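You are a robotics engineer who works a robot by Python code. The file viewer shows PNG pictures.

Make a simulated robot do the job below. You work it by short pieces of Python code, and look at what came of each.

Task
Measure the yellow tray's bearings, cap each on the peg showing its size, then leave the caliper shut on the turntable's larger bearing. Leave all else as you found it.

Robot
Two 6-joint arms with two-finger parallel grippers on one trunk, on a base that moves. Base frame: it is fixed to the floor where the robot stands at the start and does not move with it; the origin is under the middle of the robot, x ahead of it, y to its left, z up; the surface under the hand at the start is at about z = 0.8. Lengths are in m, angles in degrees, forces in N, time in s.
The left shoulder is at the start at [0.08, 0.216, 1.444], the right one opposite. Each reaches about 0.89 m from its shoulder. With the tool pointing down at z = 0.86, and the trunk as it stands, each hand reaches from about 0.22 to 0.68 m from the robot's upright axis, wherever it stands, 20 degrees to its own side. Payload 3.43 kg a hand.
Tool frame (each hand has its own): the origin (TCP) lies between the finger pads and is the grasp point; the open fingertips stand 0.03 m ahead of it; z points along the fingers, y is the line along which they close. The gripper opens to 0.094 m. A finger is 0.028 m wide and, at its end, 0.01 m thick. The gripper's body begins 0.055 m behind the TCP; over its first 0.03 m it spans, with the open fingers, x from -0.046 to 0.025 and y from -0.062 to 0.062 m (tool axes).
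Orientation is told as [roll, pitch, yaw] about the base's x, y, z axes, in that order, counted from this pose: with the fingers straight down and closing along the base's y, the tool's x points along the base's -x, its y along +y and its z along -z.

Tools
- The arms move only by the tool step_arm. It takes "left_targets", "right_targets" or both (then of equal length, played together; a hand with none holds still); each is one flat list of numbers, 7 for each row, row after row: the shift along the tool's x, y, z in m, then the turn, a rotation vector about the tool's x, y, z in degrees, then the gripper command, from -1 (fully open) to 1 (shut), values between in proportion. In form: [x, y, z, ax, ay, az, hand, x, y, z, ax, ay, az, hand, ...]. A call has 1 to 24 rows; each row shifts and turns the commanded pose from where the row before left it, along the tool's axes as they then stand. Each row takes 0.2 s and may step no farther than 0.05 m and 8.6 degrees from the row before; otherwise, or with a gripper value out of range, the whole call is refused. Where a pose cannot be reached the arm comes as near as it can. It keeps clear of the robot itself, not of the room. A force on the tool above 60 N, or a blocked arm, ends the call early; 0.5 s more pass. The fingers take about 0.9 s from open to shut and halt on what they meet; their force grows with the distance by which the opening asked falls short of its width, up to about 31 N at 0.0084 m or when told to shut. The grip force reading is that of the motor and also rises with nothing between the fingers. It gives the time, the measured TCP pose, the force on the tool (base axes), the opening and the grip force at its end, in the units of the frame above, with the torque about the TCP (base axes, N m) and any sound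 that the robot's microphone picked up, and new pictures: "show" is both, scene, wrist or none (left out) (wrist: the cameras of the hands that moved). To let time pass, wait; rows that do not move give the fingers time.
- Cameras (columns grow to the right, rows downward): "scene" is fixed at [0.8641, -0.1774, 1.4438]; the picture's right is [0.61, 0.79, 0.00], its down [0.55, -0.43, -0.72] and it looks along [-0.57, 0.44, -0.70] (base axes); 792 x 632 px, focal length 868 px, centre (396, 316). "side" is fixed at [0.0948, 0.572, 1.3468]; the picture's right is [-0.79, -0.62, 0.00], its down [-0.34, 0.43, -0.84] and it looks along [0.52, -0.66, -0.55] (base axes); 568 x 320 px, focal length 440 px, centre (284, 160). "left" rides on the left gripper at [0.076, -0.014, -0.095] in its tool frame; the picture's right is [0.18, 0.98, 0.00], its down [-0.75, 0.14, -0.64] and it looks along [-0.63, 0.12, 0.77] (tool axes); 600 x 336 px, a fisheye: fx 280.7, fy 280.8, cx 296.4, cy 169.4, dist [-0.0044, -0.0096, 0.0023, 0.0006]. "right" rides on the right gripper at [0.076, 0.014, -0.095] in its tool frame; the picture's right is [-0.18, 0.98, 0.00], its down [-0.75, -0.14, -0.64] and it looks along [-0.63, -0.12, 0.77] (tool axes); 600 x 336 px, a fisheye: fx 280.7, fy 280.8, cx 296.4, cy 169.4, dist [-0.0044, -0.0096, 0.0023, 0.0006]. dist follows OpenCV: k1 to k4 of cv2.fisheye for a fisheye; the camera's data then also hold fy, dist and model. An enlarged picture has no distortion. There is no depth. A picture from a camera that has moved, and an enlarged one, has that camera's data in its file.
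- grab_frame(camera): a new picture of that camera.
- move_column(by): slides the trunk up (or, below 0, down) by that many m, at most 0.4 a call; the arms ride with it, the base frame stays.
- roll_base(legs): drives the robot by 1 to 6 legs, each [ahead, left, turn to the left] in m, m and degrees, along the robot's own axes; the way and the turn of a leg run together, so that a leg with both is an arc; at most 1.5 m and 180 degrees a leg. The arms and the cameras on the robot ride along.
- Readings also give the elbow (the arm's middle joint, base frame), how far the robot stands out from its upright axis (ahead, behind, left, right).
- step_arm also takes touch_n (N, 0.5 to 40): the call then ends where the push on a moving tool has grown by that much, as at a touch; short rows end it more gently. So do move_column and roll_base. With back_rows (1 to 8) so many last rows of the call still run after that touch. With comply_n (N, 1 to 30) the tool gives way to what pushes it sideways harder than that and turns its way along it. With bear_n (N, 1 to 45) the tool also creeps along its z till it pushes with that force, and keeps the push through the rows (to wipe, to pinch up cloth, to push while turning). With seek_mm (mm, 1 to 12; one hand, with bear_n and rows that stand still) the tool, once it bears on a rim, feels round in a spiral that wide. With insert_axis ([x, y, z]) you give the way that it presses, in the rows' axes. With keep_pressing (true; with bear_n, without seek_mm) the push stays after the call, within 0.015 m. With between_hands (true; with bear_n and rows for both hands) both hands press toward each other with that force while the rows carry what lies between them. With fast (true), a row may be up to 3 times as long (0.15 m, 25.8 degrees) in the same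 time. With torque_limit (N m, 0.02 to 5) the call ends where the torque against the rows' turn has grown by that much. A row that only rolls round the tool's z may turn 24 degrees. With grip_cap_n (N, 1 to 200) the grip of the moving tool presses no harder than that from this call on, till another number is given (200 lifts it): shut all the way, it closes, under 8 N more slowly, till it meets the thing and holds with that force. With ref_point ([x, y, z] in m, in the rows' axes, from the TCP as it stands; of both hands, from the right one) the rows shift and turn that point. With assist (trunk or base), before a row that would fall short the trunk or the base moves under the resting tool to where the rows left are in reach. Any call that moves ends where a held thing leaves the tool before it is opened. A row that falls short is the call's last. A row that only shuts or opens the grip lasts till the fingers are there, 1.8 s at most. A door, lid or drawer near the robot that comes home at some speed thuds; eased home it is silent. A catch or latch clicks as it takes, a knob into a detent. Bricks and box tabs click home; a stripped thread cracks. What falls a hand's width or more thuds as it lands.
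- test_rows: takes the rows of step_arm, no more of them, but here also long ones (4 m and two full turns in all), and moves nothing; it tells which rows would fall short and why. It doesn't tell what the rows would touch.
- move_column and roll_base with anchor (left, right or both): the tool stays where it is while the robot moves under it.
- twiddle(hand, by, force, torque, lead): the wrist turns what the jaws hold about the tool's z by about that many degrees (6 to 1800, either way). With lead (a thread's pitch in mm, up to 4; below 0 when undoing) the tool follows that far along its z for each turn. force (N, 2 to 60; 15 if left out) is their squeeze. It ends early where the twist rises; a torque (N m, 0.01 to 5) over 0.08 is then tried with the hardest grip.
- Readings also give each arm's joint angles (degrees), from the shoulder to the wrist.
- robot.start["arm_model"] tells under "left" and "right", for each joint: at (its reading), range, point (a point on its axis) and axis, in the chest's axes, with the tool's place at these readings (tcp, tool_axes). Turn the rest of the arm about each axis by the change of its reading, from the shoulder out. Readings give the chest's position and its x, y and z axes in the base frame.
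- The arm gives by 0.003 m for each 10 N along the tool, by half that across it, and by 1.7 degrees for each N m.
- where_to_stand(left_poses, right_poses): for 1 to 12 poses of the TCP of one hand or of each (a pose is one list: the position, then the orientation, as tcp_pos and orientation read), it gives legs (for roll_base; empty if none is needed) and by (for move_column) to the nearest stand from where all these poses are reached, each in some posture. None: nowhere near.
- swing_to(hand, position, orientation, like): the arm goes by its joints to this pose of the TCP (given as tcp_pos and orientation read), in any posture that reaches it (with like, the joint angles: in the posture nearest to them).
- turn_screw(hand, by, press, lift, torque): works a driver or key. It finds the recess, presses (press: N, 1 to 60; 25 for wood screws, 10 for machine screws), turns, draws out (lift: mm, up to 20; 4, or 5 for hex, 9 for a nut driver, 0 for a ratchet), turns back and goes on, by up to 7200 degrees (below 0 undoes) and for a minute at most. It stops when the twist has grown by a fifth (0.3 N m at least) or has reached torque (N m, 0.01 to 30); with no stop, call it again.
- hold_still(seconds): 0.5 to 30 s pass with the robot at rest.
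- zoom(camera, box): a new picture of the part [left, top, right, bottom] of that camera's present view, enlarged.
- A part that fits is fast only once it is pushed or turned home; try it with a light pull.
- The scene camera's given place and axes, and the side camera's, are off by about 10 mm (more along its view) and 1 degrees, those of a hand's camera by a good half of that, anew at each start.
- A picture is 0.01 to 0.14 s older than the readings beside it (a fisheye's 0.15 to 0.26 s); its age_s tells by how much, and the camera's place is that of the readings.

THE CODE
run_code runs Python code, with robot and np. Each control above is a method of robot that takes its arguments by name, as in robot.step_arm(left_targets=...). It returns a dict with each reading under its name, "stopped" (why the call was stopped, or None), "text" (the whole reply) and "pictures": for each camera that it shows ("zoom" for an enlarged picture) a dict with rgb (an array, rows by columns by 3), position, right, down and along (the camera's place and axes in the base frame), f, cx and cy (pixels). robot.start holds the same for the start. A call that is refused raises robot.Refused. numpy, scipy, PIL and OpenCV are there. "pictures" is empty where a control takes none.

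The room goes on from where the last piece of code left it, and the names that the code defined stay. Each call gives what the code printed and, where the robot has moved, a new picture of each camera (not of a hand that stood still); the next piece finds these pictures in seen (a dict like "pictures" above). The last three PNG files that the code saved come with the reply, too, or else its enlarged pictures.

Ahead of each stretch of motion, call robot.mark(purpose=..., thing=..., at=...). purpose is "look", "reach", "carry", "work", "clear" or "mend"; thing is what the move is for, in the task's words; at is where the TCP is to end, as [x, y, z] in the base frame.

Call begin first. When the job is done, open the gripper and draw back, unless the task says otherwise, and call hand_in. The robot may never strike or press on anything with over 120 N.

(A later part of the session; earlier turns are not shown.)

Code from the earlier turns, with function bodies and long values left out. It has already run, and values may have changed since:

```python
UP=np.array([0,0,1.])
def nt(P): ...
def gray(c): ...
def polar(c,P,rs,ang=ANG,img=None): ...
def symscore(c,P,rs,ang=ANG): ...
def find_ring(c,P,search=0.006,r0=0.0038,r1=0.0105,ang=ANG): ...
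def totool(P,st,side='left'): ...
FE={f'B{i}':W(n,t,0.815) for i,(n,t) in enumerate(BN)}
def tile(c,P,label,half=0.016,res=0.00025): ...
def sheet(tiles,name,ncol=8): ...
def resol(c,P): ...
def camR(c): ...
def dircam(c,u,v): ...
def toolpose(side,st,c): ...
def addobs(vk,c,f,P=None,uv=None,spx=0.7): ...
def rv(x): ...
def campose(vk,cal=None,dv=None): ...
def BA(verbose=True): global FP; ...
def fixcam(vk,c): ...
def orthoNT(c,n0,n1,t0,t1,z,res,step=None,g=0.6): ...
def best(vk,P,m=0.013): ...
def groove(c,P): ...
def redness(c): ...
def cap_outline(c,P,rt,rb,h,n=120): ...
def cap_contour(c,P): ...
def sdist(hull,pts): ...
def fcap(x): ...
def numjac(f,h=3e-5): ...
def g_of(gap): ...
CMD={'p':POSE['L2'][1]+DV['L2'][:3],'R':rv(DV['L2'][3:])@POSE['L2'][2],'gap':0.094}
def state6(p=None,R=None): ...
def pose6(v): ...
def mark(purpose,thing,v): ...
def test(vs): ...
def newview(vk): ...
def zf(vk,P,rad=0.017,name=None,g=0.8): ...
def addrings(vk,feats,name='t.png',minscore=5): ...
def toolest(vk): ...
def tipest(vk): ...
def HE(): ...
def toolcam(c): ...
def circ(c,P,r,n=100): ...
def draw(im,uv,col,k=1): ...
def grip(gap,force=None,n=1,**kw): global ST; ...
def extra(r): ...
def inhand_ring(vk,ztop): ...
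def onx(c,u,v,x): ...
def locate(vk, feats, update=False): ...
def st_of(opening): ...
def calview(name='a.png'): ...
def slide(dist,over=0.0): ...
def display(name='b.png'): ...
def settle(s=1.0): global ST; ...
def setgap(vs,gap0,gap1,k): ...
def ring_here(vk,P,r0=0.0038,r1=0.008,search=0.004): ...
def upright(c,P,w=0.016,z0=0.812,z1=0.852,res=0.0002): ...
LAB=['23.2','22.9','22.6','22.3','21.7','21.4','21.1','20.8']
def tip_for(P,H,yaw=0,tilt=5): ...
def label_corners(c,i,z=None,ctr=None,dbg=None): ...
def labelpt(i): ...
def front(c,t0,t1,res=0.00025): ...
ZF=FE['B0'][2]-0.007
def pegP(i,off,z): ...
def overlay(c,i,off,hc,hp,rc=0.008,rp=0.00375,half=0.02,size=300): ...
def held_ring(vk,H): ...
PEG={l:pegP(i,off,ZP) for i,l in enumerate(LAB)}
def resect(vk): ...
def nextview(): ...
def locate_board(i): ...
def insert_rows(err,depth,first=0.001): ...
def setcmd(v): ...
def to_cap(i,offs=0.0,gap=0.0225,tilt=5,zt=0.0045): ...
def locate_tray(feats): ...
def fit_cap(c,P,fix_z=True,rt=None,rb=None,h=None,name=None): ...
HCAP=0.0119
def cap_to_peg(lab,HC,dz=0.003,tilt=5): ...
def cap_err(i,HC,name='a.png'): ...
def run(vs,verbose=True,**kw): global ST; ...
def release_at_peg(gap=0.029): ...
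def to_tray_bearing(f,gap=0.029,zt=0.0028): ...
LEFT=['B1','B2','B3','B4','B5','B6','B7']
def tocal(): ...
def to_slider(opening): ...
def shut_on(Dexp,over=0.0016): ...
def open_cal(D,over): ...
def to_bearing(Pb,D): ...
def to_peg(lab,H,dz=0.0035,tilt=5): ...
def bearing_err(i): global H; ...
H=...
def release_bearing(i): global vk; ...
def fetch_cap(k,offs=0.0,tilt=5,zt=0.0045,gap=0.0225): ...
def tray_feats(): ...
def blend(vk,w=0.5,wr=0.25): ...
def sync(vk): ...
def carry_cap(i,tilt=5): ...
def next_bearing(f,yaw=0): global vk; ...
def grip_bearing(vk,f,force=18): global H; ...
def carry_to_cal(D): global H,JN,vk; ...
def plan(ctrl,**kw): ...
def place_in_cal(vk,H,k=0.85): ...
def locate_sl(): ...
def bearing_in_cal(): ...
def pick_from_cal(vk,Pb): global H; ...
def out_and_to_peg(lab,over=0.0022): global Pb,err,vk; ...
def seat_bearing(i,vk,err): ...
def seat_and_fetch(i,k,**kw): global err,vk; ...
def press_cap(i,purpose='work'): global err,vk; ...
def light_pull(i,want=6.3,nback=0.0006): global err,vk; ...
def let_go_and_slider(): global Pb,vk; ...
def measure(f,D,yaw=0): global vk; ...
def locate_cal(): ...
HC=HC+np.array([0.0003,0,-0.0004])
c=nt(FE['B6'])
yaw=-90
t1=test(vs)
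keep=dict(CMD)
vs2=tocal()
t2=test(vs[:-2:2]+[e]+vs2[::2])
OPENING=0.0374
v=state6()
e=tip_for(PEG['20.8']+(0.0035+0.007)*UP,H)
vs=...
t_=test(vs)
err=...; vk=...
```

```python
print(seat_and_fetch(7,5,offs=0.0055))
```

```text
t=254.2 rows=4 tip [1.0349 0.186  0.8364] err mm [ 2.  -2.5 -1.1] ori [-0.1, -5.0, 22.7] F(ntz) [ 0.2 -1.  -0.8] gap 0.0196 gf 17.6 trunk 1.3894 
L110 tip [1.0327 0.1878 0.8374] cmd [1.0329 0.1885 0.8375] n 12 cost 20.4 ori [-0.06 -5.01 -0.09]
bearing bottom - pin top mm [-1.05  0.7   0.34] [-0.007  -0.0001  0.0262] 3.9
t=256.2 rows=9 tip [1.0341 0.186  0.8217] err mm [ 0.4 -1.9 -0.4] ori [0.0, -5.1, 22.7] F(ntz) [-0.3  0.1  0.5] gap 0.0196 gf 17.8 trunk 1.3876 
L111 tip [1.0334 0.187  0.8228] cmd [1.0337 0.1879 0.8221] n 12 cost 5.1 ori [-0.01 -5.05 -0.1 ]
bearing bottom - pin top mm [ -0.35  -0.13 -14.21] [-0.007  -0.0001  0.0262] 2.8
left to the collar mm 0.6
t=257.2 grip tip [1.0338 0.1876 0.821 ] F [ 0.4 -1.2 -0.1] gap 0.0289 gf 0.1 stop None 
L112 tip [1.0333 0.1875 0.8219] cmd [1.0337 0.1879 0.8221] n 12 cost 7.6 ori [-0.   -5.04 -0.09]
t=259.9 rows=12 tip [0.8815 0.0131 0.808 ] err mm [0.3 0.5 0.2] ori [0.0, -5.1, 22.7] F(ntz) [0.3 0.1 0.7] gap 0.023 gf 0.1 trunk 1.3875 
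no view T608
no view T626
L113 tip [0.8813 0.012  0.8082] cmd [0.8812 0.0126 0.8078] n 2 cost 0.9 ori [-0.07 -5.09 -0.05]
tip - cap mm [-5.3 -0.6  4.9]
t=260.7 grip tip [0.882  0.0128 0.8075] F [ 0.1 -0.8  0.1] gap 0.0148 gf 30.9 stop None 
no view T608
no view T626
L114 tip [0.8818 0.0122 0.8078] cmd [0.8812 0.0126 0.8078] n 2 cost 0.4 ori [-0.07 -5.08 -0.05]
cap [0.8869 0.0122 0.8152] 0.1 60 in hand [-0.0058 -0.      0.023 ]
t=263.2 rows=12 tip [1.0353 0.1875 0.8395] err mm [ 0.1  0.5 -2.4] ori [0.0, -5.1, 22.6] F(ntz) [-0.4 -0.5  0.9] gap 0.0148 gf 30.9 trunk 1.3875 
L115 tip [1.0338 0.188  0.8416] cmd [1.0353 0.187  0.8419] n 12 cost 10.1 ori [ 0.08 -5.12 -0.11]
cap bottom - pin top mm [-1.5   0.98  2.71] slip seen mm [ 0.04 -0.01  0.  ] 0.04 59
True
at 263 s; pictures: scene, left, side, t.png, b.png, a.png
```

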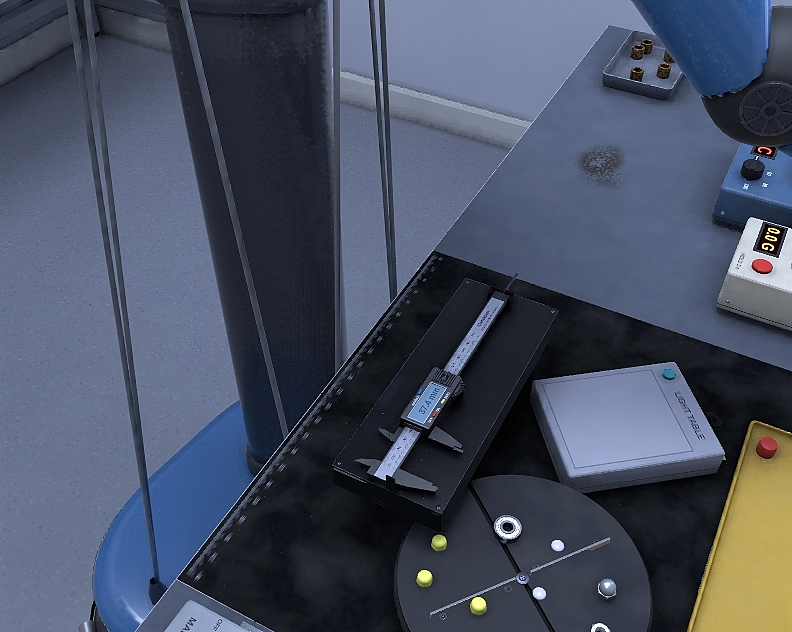

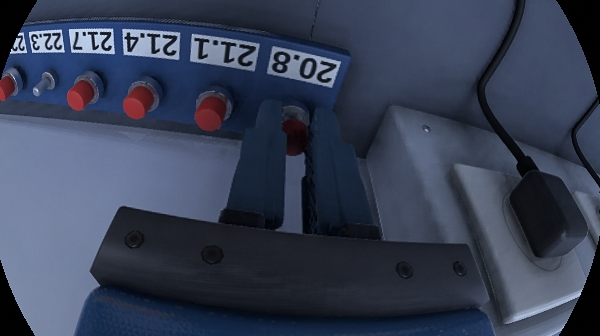

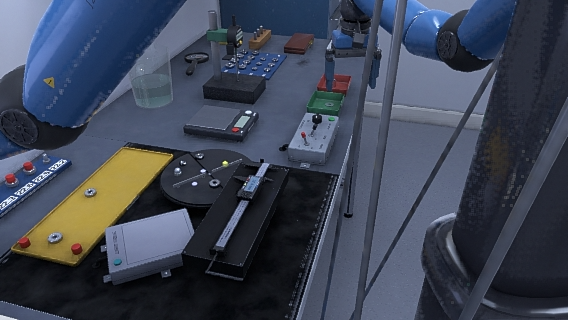

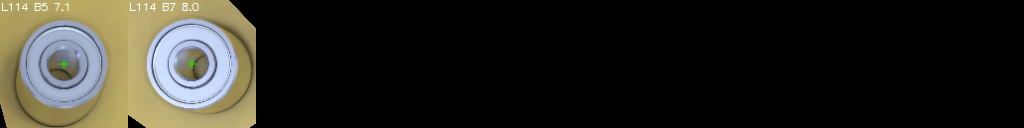

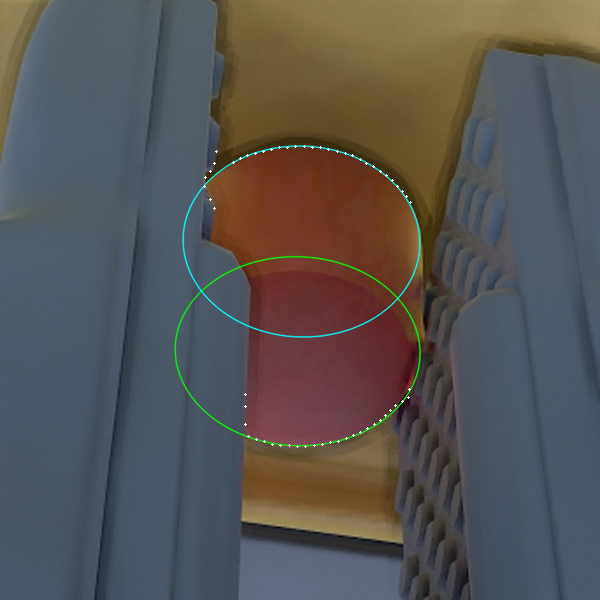

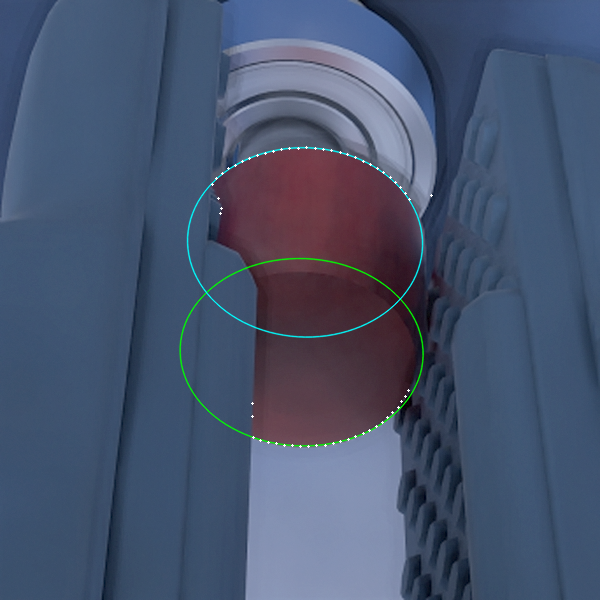

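```python
import inspect
def press_cap(i,purpose='work'):
    global vk,err
    lab=LAB[i]; v=state6(); e=v.copy(); e[:2]-=err[:2]; e[2]-=err[2]+0.0078
    mark(purpose,f"the cap, pressed onto the {lab} peg",e)
    if np.hypot(*err[:2])>0.0016:
        v[:2]-=err[:2]*0.62; dz=max(0,err[2]-0.0018)
        r=run([v-np.array([0,0,dz*f,0,0,0]) for f in (0.6,1,1,1)]); vk,err=cap_err(i,HC); v=state6()
    v[:2]-=err[:2]*0.75
    ds=[err[2]*0.45,err[2]*0.9,err[2]+0.0015,err[2]+0.004,err[2]+0.006]
    r=run([v-np.array([0,0,d,0,0,0]) for d in ds],touch_n=8); vk,err=cap_err(i,HC)
    if err[2]>-0.0025: print('not on the pin'); return False
    v=state6(); v[:2]-=np.clip(err[:2],-0.001,0.001)*0.6; free=max(err[2]+0.0078,0); tot=min(free,0.003)+0.0085
    n=int(np.ceil(tot/0.0018)); ds=list(np.arange(1,n+1)*tot/n)+[tot]
    r=run([v-np.array([0.10*max(0,d-free),0,d,0,0,0]) for d in ds],touch_n=25)
    snap='snap' in r['text'] or 'click' in r['text']; vk,err=cap_err(i,HC)
    if not snap: print('no click')
    return snap
ok=press_cap(7) and light_pull(7,5.9); print(ok)
```

```text
t=264.1 rows=4 tip [1.0358 0.1868 0.8396] err mm [-0.4  0.3 -1.3] ori [0.0, -5.1, 22.7] F(ntz) [-0.4  0.2 -0.3] gap 0.0148 gf 30.9 trunk 1.3875 
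L116 tip [1.0352 0.1874 0.8406] cmd [1.0362 0.1864 0.841 ] n 12 cost 6.5 ori [ 0.02 -5.09 -0.11]
cap bottom - pin top mm [-0.05  0.35  1.69] slip seen mm [ 0.03 -0.01  0.  ] 0.04 59
t=265.5 rows=5 tip [1.036  0.1864 0.8305] err mm [-0.3  0.3 -2.8] ori [0.0, -4.9, 22.7] F(ntz) [-0.8  1.4 -0.3] gap 0.0148 gf 30.7 trunk 1.389 
L117 tip [1.0353 0.1867 0.8333] cmd [1.0362 0.1862 0.8333] n 12 cost 13.2 ori [ 0.   -5.   -0.09]
cap bottom - pin top mm [ 0.01 -0.32 -5.55] slip seen mm [ 0.02 -0.02  0.  ] 0.06 58
t=267.1 rows=7 tip [1.0357 0.1867 0.8304] err mm [0.3 0.4 7.9] ori [0.0, -5.6, 22.8] F(ntz) [-2.2  1.2 15.8] gap 0.0148 gf 30.8 trunk 1.3886 heard: snap
L118 tip [1.0352 0.1871 0.8314] cmd [1.0354 0.1864 0.8225] n 12 cost 8.7 ori [ 0.13 -5.6  -0.05]
cap bottom - pin top mm [-0.13 -0.01 -7.41] slip seen mm [ 0.06 -0.03  0.  ] 0.06 58
t=268.4 rows=6 tip [1.0356 0.1868 0.8305] err mm [-0.3  0.5 -2.4] ori [0.2, -5.1, 22.7] F(ntz) [ 1.   3.5 -2.2] gap 0.0148 gf 30.7 trunk 1.3877 
t=269.5 rows=5 tip [1.0357 0.1868 0.8305] err mm [-0.5  0.  -3.8] ori [0.0, -4.9, 22.7] F(ntz) [-0.6  1.4 -4.1] gap 0.0148 gf 31.2 trunk 1.3877 
t=270.6 rows=5 tip [1.0367 0.1862 0.8311] err mm [ 0.6 -0.8 -3.8] ori [0.1, -4.9, 22.6] F(ntz) [-0.1  1.2 -4.9] gap 0.0148 gf 31.2 trunk 1.389 
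t=271.7 rows=5 tip [1.0365 0.1862 0.8312] err mm [ 0.5 -0.9 -4.1] ori [0.0, -4.9, 22.6] F(ntz) [-0.7  0.5 -5.5] gap 0.0148 gf 31.4 trunk 1.389 
L119 tip [1.0354 0.1871 0.8315] cmd [1.036  0.1871 0.8353] n 12 cost 8.1 ori [-0.02 -4.98  0.03]
cap bottom - pin top mm [ 0.09  0.11 -7.34] slip seen mm [-0.01 -0.11  0.  ] 0.06 58
True
at 272 s; pictures: scene, left, side, a.png
```

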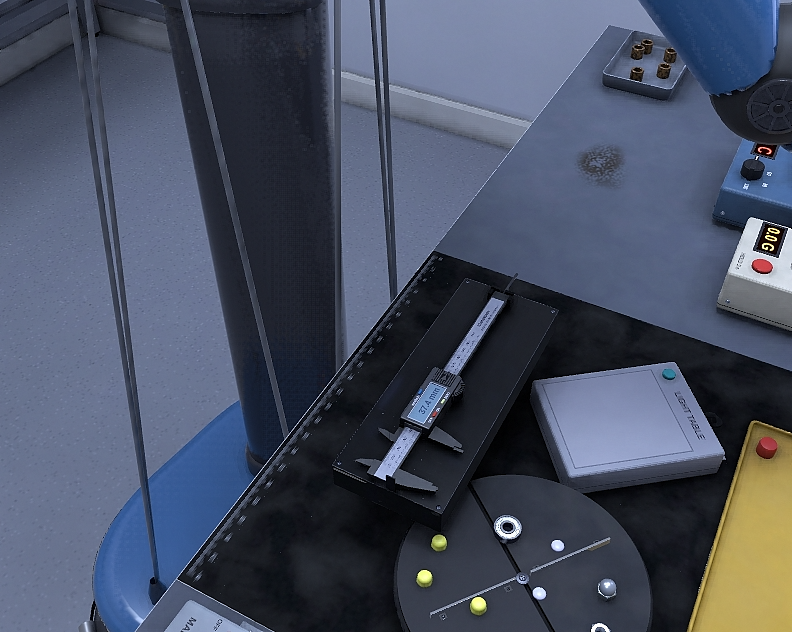

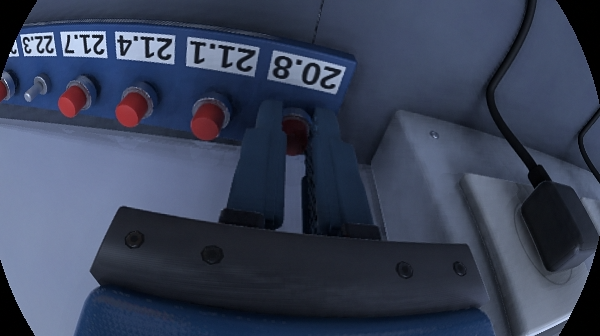

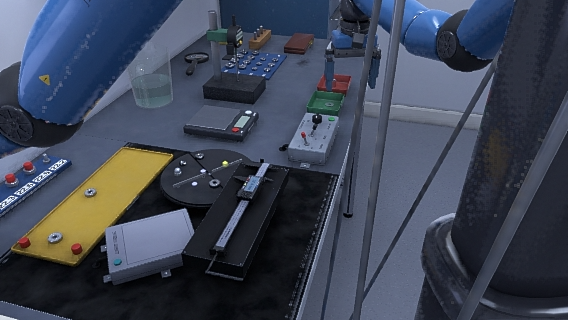

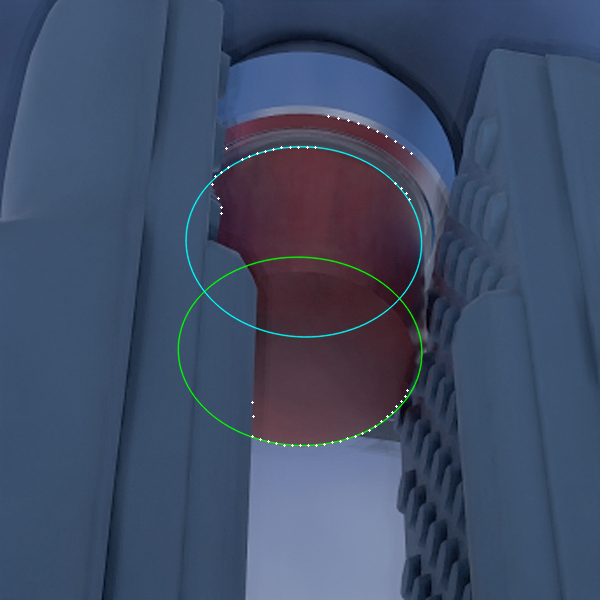

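```python
import inspect, types
print(state6(), OPENING, LEFT)
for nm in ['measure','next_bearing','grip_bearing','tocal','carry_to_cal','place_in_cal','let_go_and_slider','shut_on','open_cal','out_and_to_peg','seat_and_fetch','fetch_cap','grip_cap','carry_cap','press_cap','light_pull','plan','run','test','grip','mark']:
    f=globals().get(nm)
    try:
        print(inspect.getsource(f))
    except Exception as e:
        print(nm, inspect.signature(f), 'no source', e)
```

```text
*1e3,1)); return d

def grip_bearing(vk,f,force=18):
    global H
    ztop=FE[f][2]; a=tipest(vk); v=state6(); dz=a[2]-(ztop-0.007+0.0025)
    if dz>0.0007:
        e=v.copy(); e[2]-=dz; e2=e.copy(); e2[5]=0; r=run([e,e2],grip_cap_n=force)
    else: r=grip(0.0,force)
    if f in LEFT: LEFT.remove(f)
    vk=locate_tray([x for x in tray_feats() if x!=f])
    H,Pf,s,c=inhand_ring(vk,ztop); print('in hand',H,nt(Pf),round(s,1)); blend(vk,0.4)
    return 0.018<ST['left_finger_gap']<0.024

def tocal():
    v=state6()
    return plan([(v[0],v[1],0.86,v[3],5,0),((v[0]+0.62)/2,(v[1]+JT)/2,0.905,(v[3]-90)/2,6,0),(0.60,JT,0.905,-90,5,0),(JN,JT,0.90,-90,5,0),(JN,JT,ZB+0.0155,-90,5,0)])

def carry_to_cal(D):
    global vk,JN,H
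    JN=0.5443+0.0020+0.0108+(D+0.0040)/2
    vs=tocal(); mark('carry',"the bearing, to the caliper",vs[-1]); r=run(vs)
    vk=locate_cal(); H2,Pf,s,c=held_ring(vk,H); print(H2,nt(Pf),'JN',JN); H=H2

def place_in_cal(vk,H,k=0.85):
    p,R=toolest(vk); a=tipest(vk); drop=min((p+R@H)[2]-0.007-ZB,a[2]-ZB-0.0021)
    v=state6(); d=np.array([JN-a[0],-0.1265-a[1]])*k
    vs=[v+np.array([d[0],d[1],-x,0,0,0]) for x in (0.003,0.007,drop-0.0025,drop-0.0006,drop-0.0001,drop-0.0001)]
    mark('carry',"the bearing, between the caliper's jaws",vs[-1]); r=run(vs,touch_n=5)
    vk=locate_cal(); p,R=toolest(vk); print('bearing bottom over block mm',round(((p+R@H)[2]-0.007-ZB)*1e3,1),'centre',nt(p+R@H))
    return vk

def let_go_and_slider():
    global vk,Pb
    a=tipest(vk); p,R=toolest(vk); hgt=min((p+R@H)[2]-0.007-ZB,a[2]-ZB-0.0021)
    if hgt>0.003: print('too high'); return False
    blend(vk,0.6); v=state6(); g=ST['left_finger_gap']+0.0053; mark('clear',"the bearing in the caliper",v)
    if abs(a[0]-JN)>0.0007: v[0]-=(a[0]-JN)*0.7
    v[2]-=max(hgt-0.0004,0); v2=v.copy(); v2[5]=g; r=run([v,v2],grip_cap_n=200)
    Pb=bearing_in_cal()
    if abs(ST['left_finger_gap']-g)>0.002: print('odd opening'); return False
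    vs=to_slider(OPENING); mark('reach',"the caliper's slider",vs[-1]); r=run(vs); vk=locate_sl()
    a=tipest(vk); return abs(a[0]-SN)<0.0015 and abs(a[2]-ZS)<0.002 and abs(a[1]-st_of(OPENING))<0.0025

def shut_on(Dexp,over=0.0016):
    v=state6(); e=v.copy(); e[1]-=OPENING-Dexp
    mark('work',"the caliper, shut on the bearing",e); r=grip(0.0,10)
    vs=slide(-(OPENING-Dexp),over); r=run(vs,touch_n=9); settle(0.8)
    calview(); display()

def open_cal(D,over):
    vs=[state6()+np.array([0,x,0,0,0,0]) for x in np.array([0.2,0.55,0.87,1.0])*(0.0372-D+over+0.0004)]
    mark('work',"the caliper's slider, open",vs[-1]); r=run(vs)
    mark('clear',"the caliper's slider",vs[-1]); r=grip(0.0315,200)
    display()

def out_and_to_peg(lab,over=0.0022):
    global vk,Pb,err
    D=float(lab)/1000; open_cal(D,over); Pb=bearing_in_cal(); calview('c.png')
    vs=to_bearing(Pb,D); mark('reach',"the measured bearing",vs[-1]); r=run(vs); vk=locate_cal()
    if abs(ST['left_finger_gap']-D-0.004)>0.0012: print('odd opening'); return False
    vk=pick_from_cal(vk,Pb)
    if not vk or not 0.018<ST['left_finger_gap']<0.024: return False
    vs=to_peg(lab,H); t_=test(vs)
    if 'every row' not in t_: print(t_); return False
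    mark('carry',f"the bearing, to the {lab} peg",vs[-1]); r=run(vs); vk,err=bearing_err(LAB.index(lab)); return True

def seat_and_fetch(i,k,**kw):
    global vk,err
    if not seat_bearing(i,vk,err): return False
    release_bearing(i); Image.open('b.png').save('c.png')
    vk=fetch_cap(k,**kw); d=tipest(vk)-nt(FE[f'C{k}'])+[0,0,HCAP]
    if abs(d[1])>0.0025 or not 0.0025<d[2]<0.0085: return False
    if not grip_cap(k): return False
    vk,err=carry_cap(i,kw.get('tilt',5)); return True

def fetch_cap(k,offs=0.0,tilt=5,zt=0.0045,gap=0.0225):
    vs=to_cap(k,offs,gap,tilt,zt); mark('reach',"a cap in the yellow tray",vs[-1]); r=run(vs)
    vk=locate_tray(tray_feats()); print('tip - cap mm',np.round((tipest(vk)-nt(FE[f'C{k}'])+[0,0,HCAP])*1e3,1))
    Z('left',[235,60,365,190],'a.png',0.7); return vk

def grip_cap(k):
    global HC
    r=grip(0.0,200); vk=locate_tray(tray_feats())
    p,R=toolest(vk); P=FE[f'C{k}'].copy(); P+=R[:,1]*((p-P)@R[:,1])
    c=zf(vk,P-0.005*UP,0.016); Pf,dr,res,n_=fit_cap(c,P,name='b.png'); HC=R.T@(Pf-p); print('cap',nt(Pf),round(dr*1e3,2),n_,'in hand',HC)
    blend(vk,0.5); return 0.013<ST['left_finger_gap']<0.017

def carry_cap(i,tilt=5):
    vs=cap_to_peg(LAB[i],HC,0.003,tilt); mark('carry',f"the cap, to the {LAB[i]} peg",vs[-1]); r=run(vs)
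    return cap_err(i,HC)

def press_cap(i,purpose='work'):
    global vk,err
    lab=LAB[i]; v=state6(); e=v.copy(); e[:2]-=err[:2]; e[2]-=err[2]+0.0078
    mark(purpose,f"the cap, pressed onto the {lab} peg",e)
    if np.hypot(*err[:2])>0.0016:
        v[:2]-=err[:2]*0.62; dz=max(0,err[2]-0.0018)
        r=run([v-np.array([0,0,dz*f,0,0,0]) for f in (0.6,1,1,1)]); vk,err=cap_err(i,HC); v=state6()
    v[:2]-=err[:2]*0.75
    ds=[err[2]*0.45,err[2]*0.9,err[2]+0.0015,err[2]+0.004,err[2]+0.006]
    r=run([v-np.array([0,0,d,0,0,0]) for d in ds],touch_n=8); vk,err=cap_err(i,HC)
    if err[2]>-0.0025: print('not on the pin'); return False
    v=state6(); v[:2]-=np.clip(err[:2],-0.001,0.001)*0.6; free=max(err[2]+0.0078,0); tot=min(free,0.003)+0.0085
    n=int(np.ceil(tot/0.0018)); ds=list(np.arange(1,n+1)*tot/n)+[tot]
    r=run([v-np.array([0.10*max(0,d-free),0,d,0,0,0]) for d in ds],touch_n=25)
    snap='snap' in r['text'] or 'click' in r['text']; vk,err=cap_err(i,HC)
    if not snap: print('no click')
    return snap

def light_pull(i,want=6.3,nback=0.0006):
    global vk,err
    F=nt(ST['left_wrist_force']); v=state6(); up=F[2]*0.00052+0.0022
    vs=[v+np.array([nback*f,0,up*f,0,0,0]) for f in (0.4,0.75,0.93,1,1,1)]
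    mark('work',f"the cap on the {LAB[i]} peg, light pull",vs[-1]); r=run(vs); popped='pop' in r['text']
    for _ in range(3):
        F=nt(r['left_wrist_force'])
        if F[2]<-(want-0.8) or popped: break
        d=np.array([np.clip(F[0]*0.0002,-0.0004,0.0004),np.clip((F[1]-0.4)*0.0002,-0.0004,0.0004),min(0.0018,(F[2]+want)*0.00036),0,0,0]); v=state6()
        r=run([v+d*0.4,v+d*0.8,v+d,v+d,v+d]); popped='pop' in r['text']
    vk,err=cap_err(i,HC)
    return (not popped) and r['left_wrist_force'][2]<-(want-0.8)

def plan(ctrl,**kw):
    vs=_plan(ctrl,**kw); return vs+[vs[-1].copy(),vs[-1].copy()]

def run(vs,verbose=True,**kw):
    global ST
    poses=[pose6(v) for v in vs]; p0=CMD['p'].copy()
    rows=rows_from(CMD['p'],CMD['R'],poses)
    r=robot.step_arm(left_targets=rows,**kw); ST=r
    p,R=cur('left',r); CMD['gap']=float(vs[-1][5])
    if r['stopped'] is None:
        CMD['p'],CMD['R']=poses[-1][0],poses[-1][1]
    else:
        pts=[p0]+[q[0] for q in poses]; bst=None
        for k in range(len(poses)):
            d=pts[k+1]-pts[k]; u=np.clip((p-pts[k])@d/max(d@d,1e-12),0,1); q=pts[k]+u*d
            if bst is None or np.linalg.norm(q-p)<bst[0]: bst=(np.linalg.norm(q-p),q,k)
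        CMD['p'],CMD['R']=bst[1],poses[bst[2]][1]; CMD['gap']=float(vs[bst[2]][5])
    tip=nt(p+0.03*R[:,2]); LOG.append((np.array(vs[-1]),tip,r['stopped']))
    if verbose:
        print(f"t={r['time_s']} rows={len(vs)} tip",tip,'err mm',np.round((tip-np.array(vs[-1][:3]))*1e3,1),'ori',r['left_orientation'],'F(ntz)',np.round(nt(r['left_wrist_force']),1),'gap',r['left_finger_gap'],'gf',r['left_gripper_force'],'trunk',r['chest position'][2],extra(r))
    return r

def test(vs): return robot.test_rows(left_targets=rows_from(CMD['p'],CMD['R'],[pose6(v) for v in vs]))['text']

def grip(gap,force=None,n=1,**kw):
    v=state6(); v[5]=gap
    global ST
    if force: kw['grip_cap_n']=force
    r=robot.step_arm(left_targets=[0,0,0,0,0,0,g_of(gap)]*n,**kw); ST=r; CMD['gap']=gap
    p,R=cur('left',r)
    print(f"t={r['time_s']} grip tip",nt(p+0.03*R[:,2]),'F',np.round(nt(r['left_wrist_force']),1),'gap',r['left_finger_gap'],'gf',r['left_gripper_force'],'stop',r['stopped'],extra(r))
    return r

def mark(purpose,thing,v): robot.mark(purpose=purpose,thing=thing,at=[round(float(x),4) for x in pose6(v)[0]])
at 272 s; pictures: none, as the robot has not moved
```

```python
print(state6(), OPENING, LEFT)
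```

```text
[1.036  0.1871 0.8353 0.     5.     0.    ] 0.0374 ['B5', 'B7']
at 272 s; pictures: none, as the robot has not moved
```

```python
print(measure('B5',0.0223))
```

```text
t=273.3 grip tip [1.038  0.1868 0.8315] F [0.2 0.1 1.3] gap 0.0287 gf 0.1 stop None 
after release
L120 tip [1.0359 0.187  0.8328] cmd [1.036  0.1871 0.8353] n 12 cost 13.7 ori [ 0.01 -5.03 -0.05]
t=276.2 rows=14 tip [ 0.8746 -0.0657  0.8069] err mm [0.5 1.6 0.6] ori [0.1, -4.9, 22.6] F(ntz) [ 0.  -0.4 -0.7] gap 0.0287 gf 0.1 trunk 1.3884 
no view T608
no view T626
L121 tip [ 0.8737 -0.0666  0.8069] cmd [ 0.8742 -0.0673  0.8063] n 2 cost 1.1 ori [ 0.06 -4.97  0.  ]
tip - bearing mm [-0.5  0.7  3.6]
t=277.6 rows=2 tip [ 0.8745 -0.0655  0.8053] err mm [0.4 1.8 0.2] ori [0.0, -4.9, 22.7] F(ntz) [-0.5 -0.1 -0.1] gap 0.0214 gf 18.7 trunk 1.3884 
no view T608
no view T626
L122 tip [ 0.8748 -0.0661  0.805 ] cmd [ 0.8742 -0.0673  0.8051] n 1 cost 2.4 ori [ 0.03 -5.01 -0.03]
in hand [ 0.0004 -0.0002  0.0247] [ 0.874  -0.0664  0.8103] 5.1
t=281.3 rows=17 tip [ 0.569  -0.1274  0.8886] err mm [-1.2 -0.6  1.6] ori [-0.1, -5.2, -67.1] F(ntz) [-0.3  0.4 -1. ] gap 0.0214 gf 18.1 trunk 1.3884 
L123 tip [ 0.5688 -0.1268  0.8881] cmd [ 0.5703 -0.1268  0.887 ] n 3 cost 0.6 ori [ -0.01  -5.18 -89.86]
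[ 0.0004 -0.0002  0.0247] [ 0.5686 -0.1259  0.8933] JN 0.57025
t=282.6 rows=6 tip [ 0.5721 -0.1271  0.8729] err mm [ 0.7 -0.6  0.3] ori [0.0, -5.2, -67.2] F(ntz) [-0.3  0.2  3.1] gap 0.0214 gf 18.4 trunk 1.3893 
L124 tip [ 0.572  -0.1264  0.8739] cmd [ 0.5714 -0.1265  0.8726] n 4 cost 1.2 ori [  0.05  -5.25 -89.87]
bearing bottom over block mm 0.7 centre [ 0.5718 -0.1256  0.8792]
t=283.5 rows=2 tip [ 0.5697 -0.1268  0.875 ] err mm [-0.9 -0.3  1.6] ori [0.1, -5.1, -67.2] F(ntz) [ 1.6 -0.9  2.4] gap 0.0263 gf 0.0 trunk 1.3892 
bearing [ 0.571  -0.1267  0.8785] 5.8
t=285.4 rows=9 tip [ 0.5364 -0.0849  0.8812] err mm [-1.2 -1.1 -1.1] ori [0.0, -5.1, -67.1] F(ntz) [ 0.4 -0.3  0.4] gap 0.0345 gf 0.0 trunk 1.3892 
L125 tip [ 0.538  -0.0843  0.882 ] cmd [ 0.5376 -0.0838  0.8823] n 2 cost 1.5 ori [  0.09  -5.13 -89.85]
t=286.6 grip tip [ 0.5363 -0.0853  0.8817] F [-0.7  0.7  1. ] gap 0.0262 gf 8.7 stop None 
t=288.0 rows=6 tip [ 0.5387 -0.0995  0.8818] err mm [ 1.1  1.6 -0.5] ori [0.0, -5.0, -67.1] F(ntz) [1.5 4.3 0.8] gap 0.0262 gf 8.4 trunk 1.3892 
F mean [0.53 4.11 0.6 ] 
True
at 289 s; pictures: scene, left, side, t.png, a.png, b.png
```

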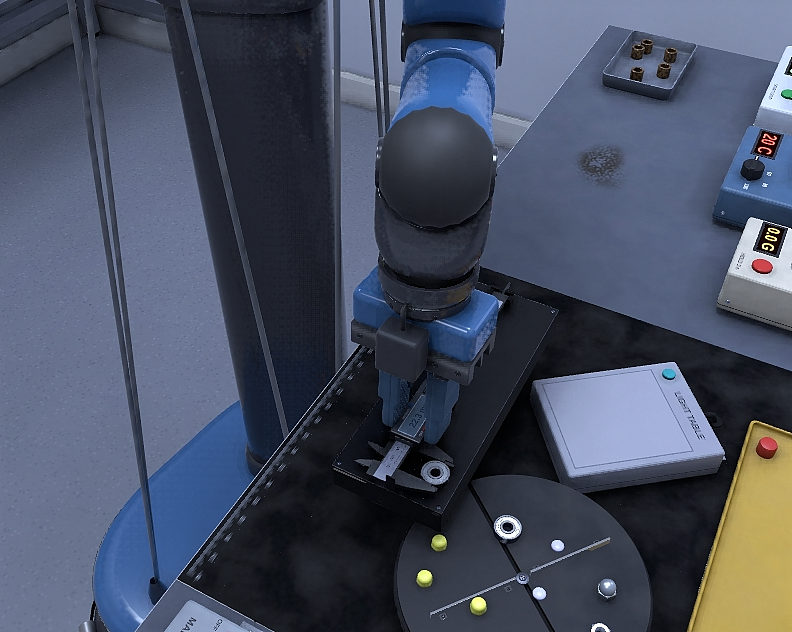

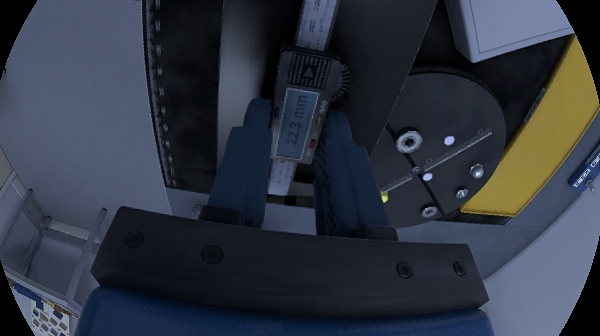

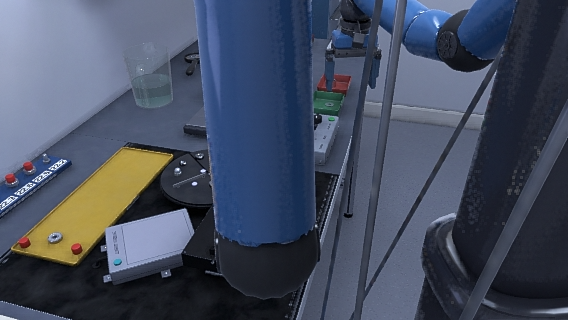

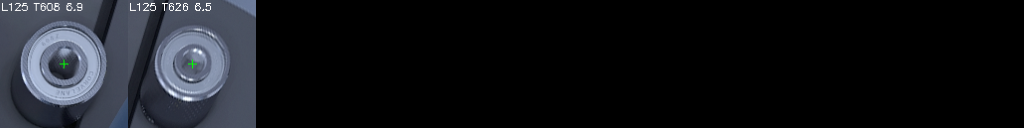

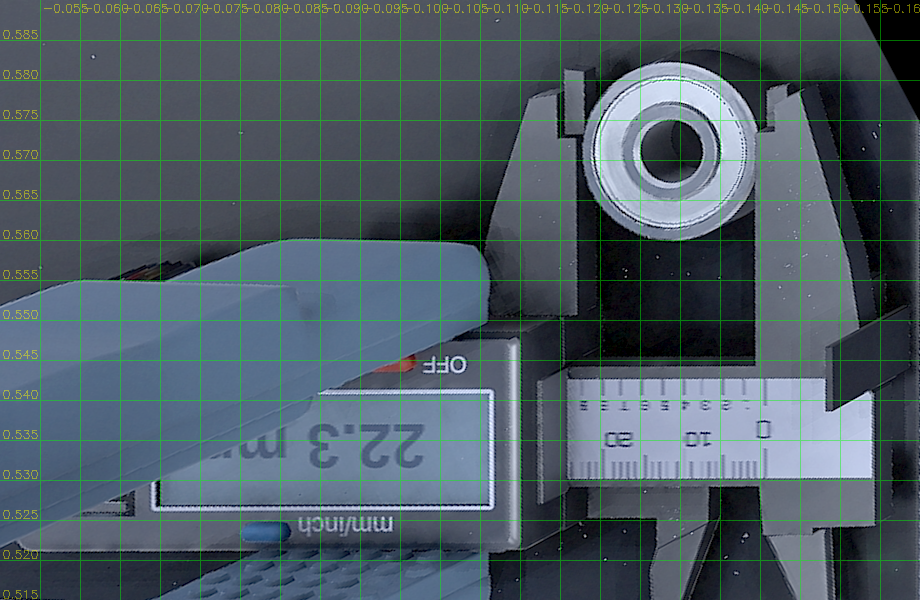

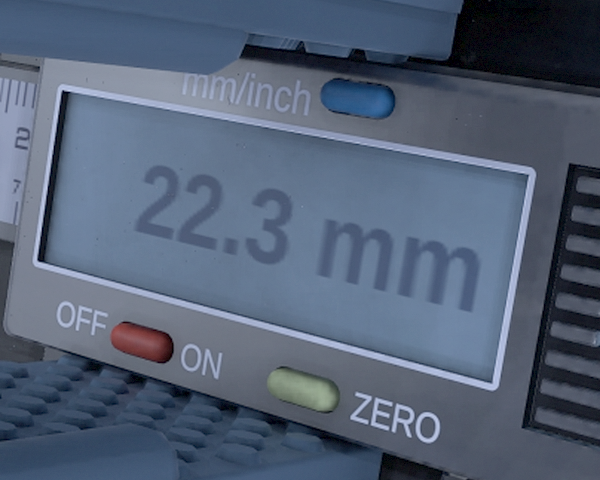

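```python
print(out_and_to_peg('22.3'))
```

```text
t=289.9 rows=4 tip [ 0.538  -0.0849  0.8819] err mm [ 0.4 -1.3 -0.4] ori [-0.1, -5.2, -67.1] F(ntz) [-0.5  1.2  0.4] gap 0.0262 gf 8.5 trunk 1.3897 
t=290.6 grip tip [ 0.5378 -0.0843  0.8816] F [-0.4  0.3 -0.1] gap 0.0314 gf 0.1 stop None 
bearing [ 0.5711 -0.1324  0.8785] 9.8
t=292.4 rows=9 tip [ 0.5726 -0.1287  0.8836] err mm [ 1.2 -1.7 -1.4] ori [-0.1, -5.2, -67.3] F(ntz) [-0.7 -0.   0.5] gap 0.0264 gf 0.1 trunk 1.3897 
L126 tip [ 0.5718 -0.1274  0.8842] cmd [ 0.5714 -0.127   0.885 ] n 4 cost 3.6 ori [ -0.09  -5.16 -89.9 ]
t=293.8 rows=5 tip [ 0.5701 -0.1275  0.8736] err mm [-1.  -0.9 -1.2] ori [-0.1, -5.2, -67.3] F(ntz) [-0.5  0.7 -1.3] gap 0.0264 gf 0.1 trunk 1.3897 
L127 tip [ 0.5701 -0.1267  0.8744] cmd [ 0.5711 -0.1266  0.8748] n 4 cost 2.3 ori [ -0.08  -5.12 -89.91]
t=294.8 grip tip [ 0.5703 -0.1279  0.8739] F [-0.1 -0.1 -0.1] gap 0.0215 gf 17.3 stop None 
L128 tip [ 0.5703 -0.1271  0.8745] cmd [ 0.5711 -0.1266  0.8748] n 3 cost 2.1 ori [ -0.09  -5.1  -89.9 ]
in hand [-0.006  -0.0001  0.0265] [ 0.5703 -0.1328  0.8785] 3.9
t=298.5 rows=18 tip [1.0245 0.0046 0.8422] err mm [-0.6 -2.   1.3] ori [0.0, -4.7, 22.7] F(ntz) [-0.4 -0.3  0.1] gap 0.0215 gf 17.3 trunk 1.3897 
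L129 tip [1.024  0.005  0.8419] cmd [1.0251 0.0066 0.8409] n 20 cost 10.2 ori [ 0.06 -4.78  0.09]
bearing bottom - pin top mm [-0.82 -1.61  4.42] [-0.0063 -0.      0.0265] 3.4
True
at 299 s; pictures: scene, left, side, c.png, t.png, a.png
```

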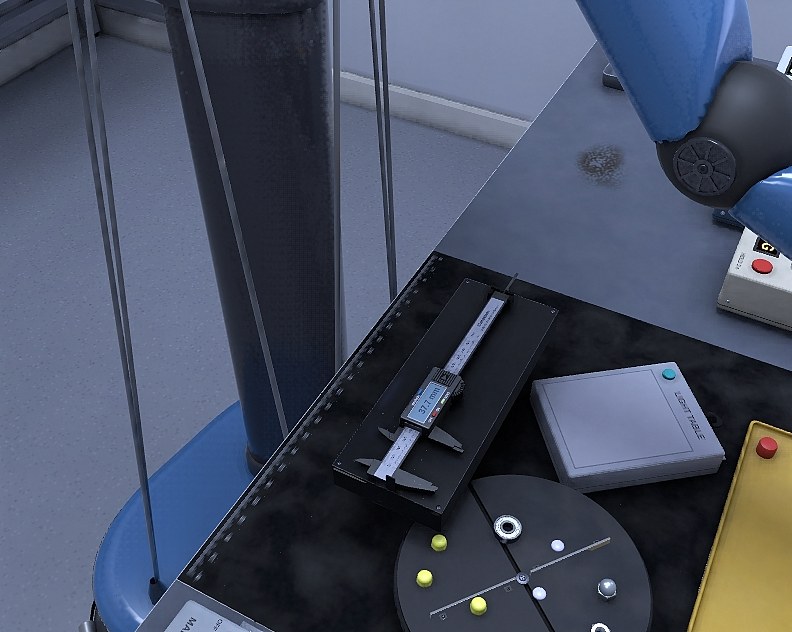

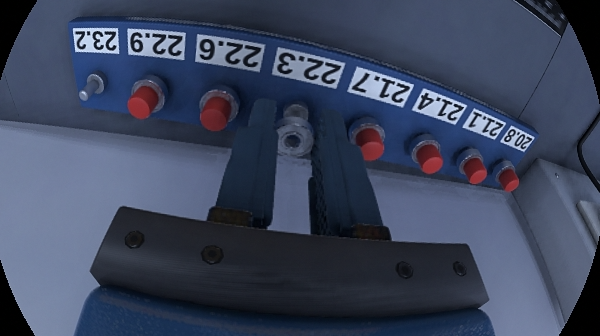

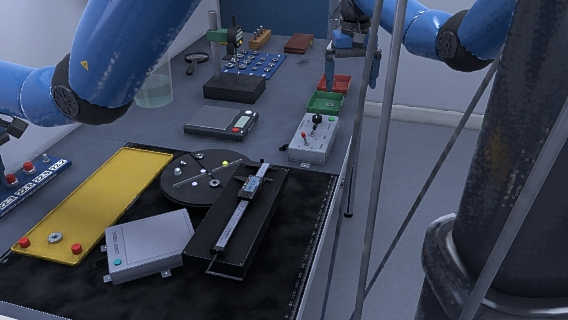

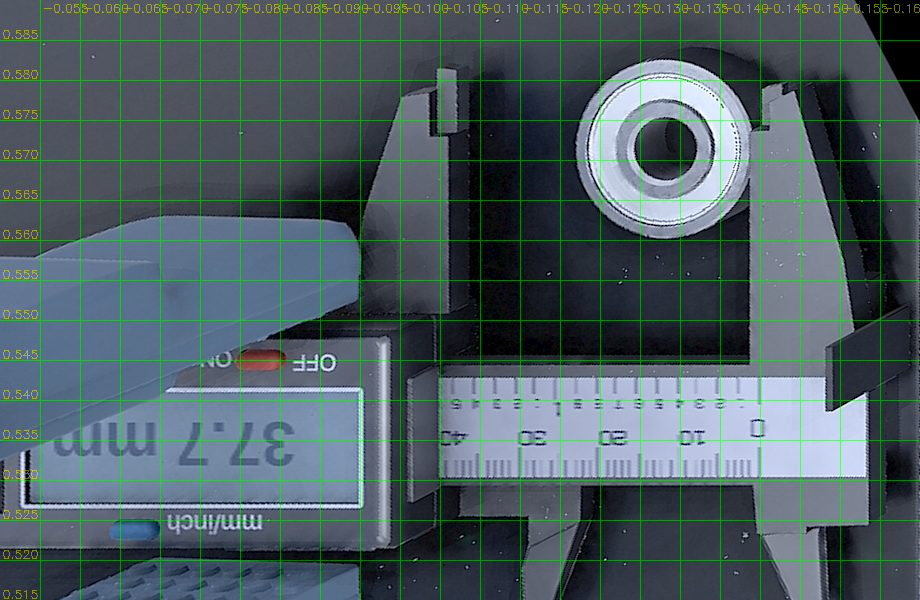

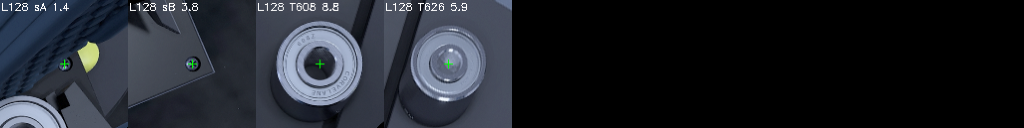

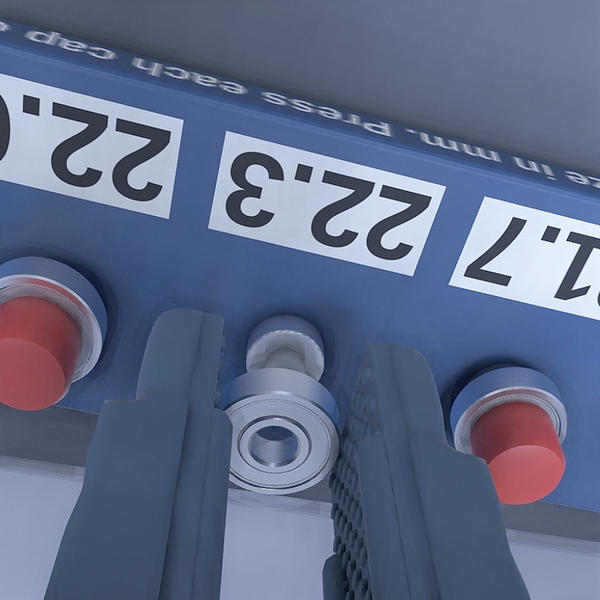

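```python
OPENING=0.0377
print(HCAP, nt(FE['C7']), nt(PEG['22.3']))
t_=test([np.array([1.027,0.005,0.86,0,2.5,0.0]),np.array([1.027,0.005,0.83,0,2.5,0.0])]); print(t_)
if 'every row' in t_:
    print(seat_and_fetch(3,7,offs=0.004,tilt=2.5,zt=0.0067))
```

```text
0.0119 [0.8935 0.0849 0.8152] [1.0308 0.0066 0.8344]
every row is in reach
t=299.4 rows=4 tip [1.0264 0.0058 0.838 ] err mm [ 0.5 -2.3 -0.1] ori [0.0, -4.7, 22.6] F(ntz) [-0.6 -0.1  0. ] gap 0.0215 gf 17.4 trunk 1.3897 
L130 tip [1.025  0.0069 0.8391] cmd [1.0259 0.0081 0.8381] n 20 cost 9.6 ori [ 0.03 -4.67 -0.  ]
bearing bottom - pin top mm [0.07 0.35 1.61] [-0.0062  0.      0.0265] 3.6
t=301.4 rows=9 tip [1.0264 0.006  0.8219] err mm [ 0.5 -1.8  0.5] ori [0.1, -4.9, 22.7] F(ntz) [1.5 1.  0.1] gap 0.0215 gf 18.4 trunk 1.3898 
L131 tip [1.0253 0.0066 0.8223] cmd [1.0258 0.0078 0.8214] n 20 cost 6.3 ori [ 0.12 -4.92  0.02]
bearing bottom - pin top mm [  0.49   0.04 -15.14] [-0.0063 -0.      0.0265] 2.5
left to the collar mm -0.3
t=302.3 grip tip [1.0259 0.0071 0.8216] F [-0.3 -0.6  0. ] gap 0.0296 gf 0.1 stop None 
L132 tip [1.0252 0.006  0.8216] cmd [1.0258 0.0078 0.8214] n 20 cost 9.0 ori [ 0.18 -5.    0.03]
t=304.5 rows=10 tip [0.8905 0.0861 0.8097] err mm [ 1.   1.2 -0.2] ori [0.1, -2.5, 22.6] F(ntz) [ 0.2 -0.3 -0.2] gap 0.0223 gf 0.1 trunk 1.3897 
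no view T608
no view T626
L133 tip [0.8908 0.0845 0.8101] cmd [0.8895 0.0849 0.81  ] n 1 cost 1.5 ori [ 0.12 -2.52 -0.18]
tip - cap mm [-2.8 -0.4  6.8]
t=305.2 grip tip [0.8905 0.0862 0.8096] F [0.8 1.  0.7] gap 0.0149 gf 31.1 stop None 
no view T608
no view T626
L134 tip [0.8906 0.0846 0.8099] cmd [0.8895 0.0849 0.81  ] n 1 cost 1.9 ori [ 0.18 -2.51 -0.19]
cap [0.8936 0.0846 0.8152] 0.12 58 in hand [-0.0033  0.0001  0.0248]
t=307.3 rows=10 tip [1.0269 0.0067 0.8451] err mm [-0.9  0.2  1.1] ori [-0.2, -2.5, 22.6] F(ntz) [ 0.3 -0.4  0.2] gap 0.0148 gf 30.7 trunk 1.3898 
L135 tip [1.0266 0.0069 0.8444] cmd [1.0278 0.0065 0.844 ] n 20 cost 7.0 ori [-0.07 -2.52 -0.03]
cap bottom - pin top mm [-1.17  0.38  3.42] slip seen mm [-0.01 -0.13  0.  ] -0.0 60
True
at 307 s; pictures: scene, left, side, t.png, b.png, a.png
```

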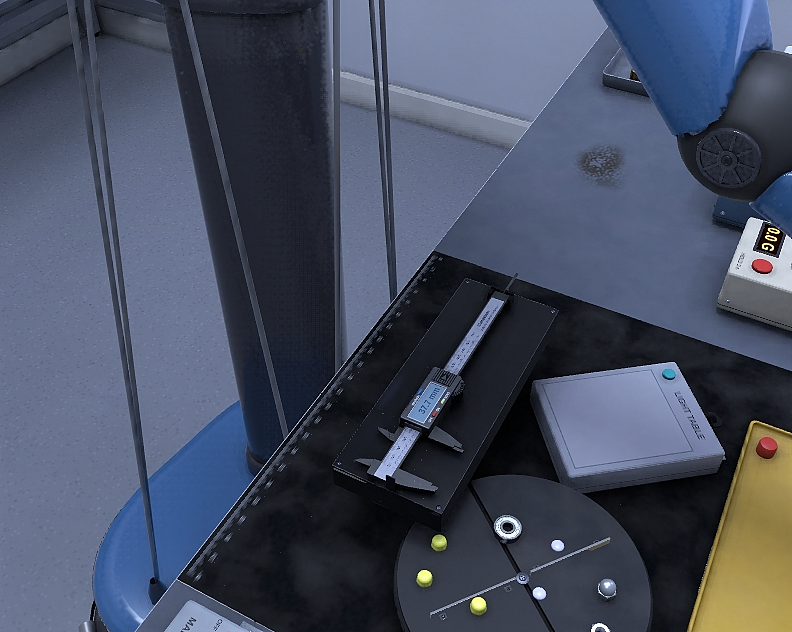

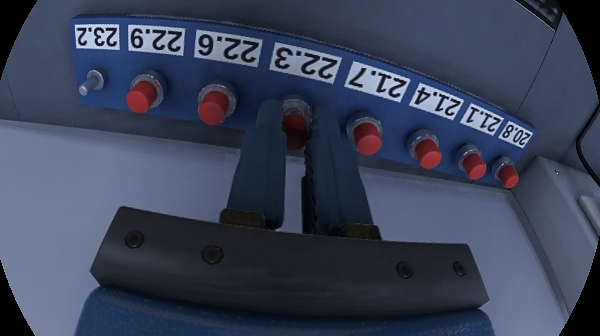

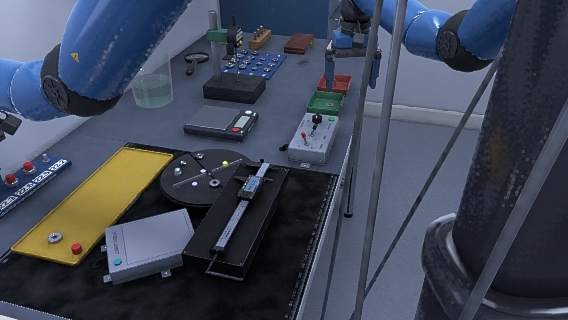

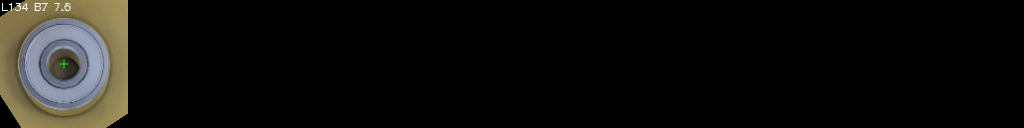

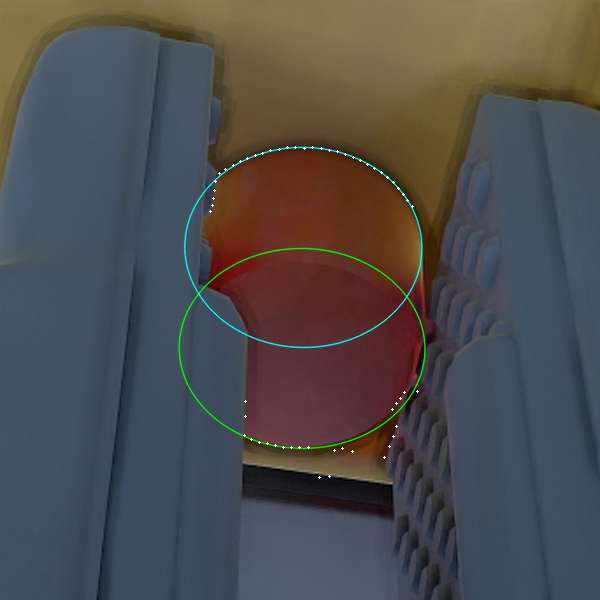

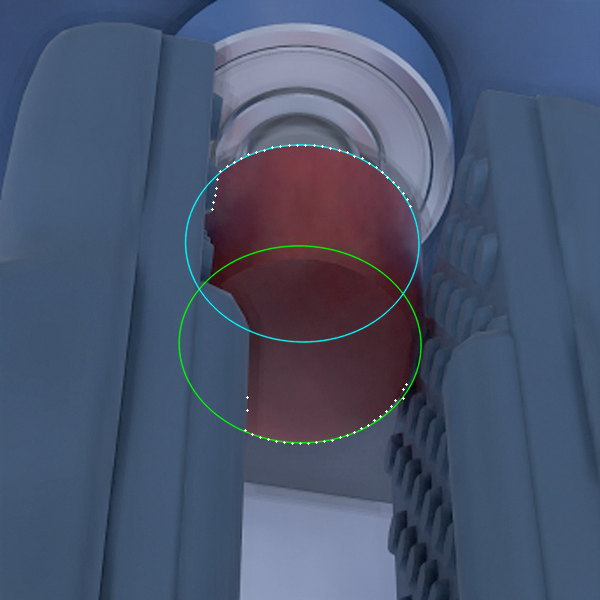

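```python
print(press_cap(3) and light_pull(3,5.9))
```

```text
t=308.7 rows=5 tip [1.0282 0.0069 0.8345] err mm [-0.5  0.7 -0.1] ori [0.0, -2.4, 22.5] F(ntz) [ 0.9  0.4 -0.4] gap 0.0148 gf 30.9 trunk 1.3897 
L136 tip [1.0276 0.0064 0.8352] cmd [1.0287 0.0062 0.8346] n 20 cost 6.9 ori [-0.04 -2.38 -0.03]
cap bottom - pin top mm [-0.16 -0.1  -5.81] slip seen mm [-0.03 -0.13  0.  ] 0.0 60
t=310.2 rows=7 tip [1.0299 0.007  0.8324] err mm [2.  0.7 8.3] ori [-0.3, -3.0, 22.6] F(ntz) [-1.   0.3 16.1] gap 0.0148 gf 31.4 trunk 1.3883 heard: snap
L137 tip [1.0277 0.0067 0.8334] cmd [1.0279 0.0063 0.8241] n 20 cost 15.2 ori [-0.16 -2.98 -0.04]
cap bottom - pin top mm [-0.13  0.22 -7.6 ] slip seen mm [ 0.07 -0.17  0.  ] 0.01 59
t=311.5 rows=6 tip [1.03   0.0072 0.8325] err mm [ 1.5  1.  -2.1] ori [0.1, -2.5, 22.7] F(ntz) [ 2.8  2.4 -3.4] gap 0.0148 gf 30.9 trunk 1.389 
t=312.6 rows=5 tip [1.03   0.0071 0.8325] err mm [ 1.1  0.5 -3. ] ori [-0.2, -2.3, 22.5] F(ntz) [-0.7  0.6 -5.9] gap 0.0148 gf 30.5 trunk 1.389 
L138 tip [1.0278 0.0069 0.8335] cmd [1.0289 0.0067 0.8356] n 20 cost 19.9 ori [ 0.01 -2.3  -0.04]
cap bottom - pin top mm [ 0.06  0.4  -7.56] slip seen mm [-0.09 -0.28  0.  ] 0.01 59
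True
at 313 s; pictures: scene, left, side, a.png
```

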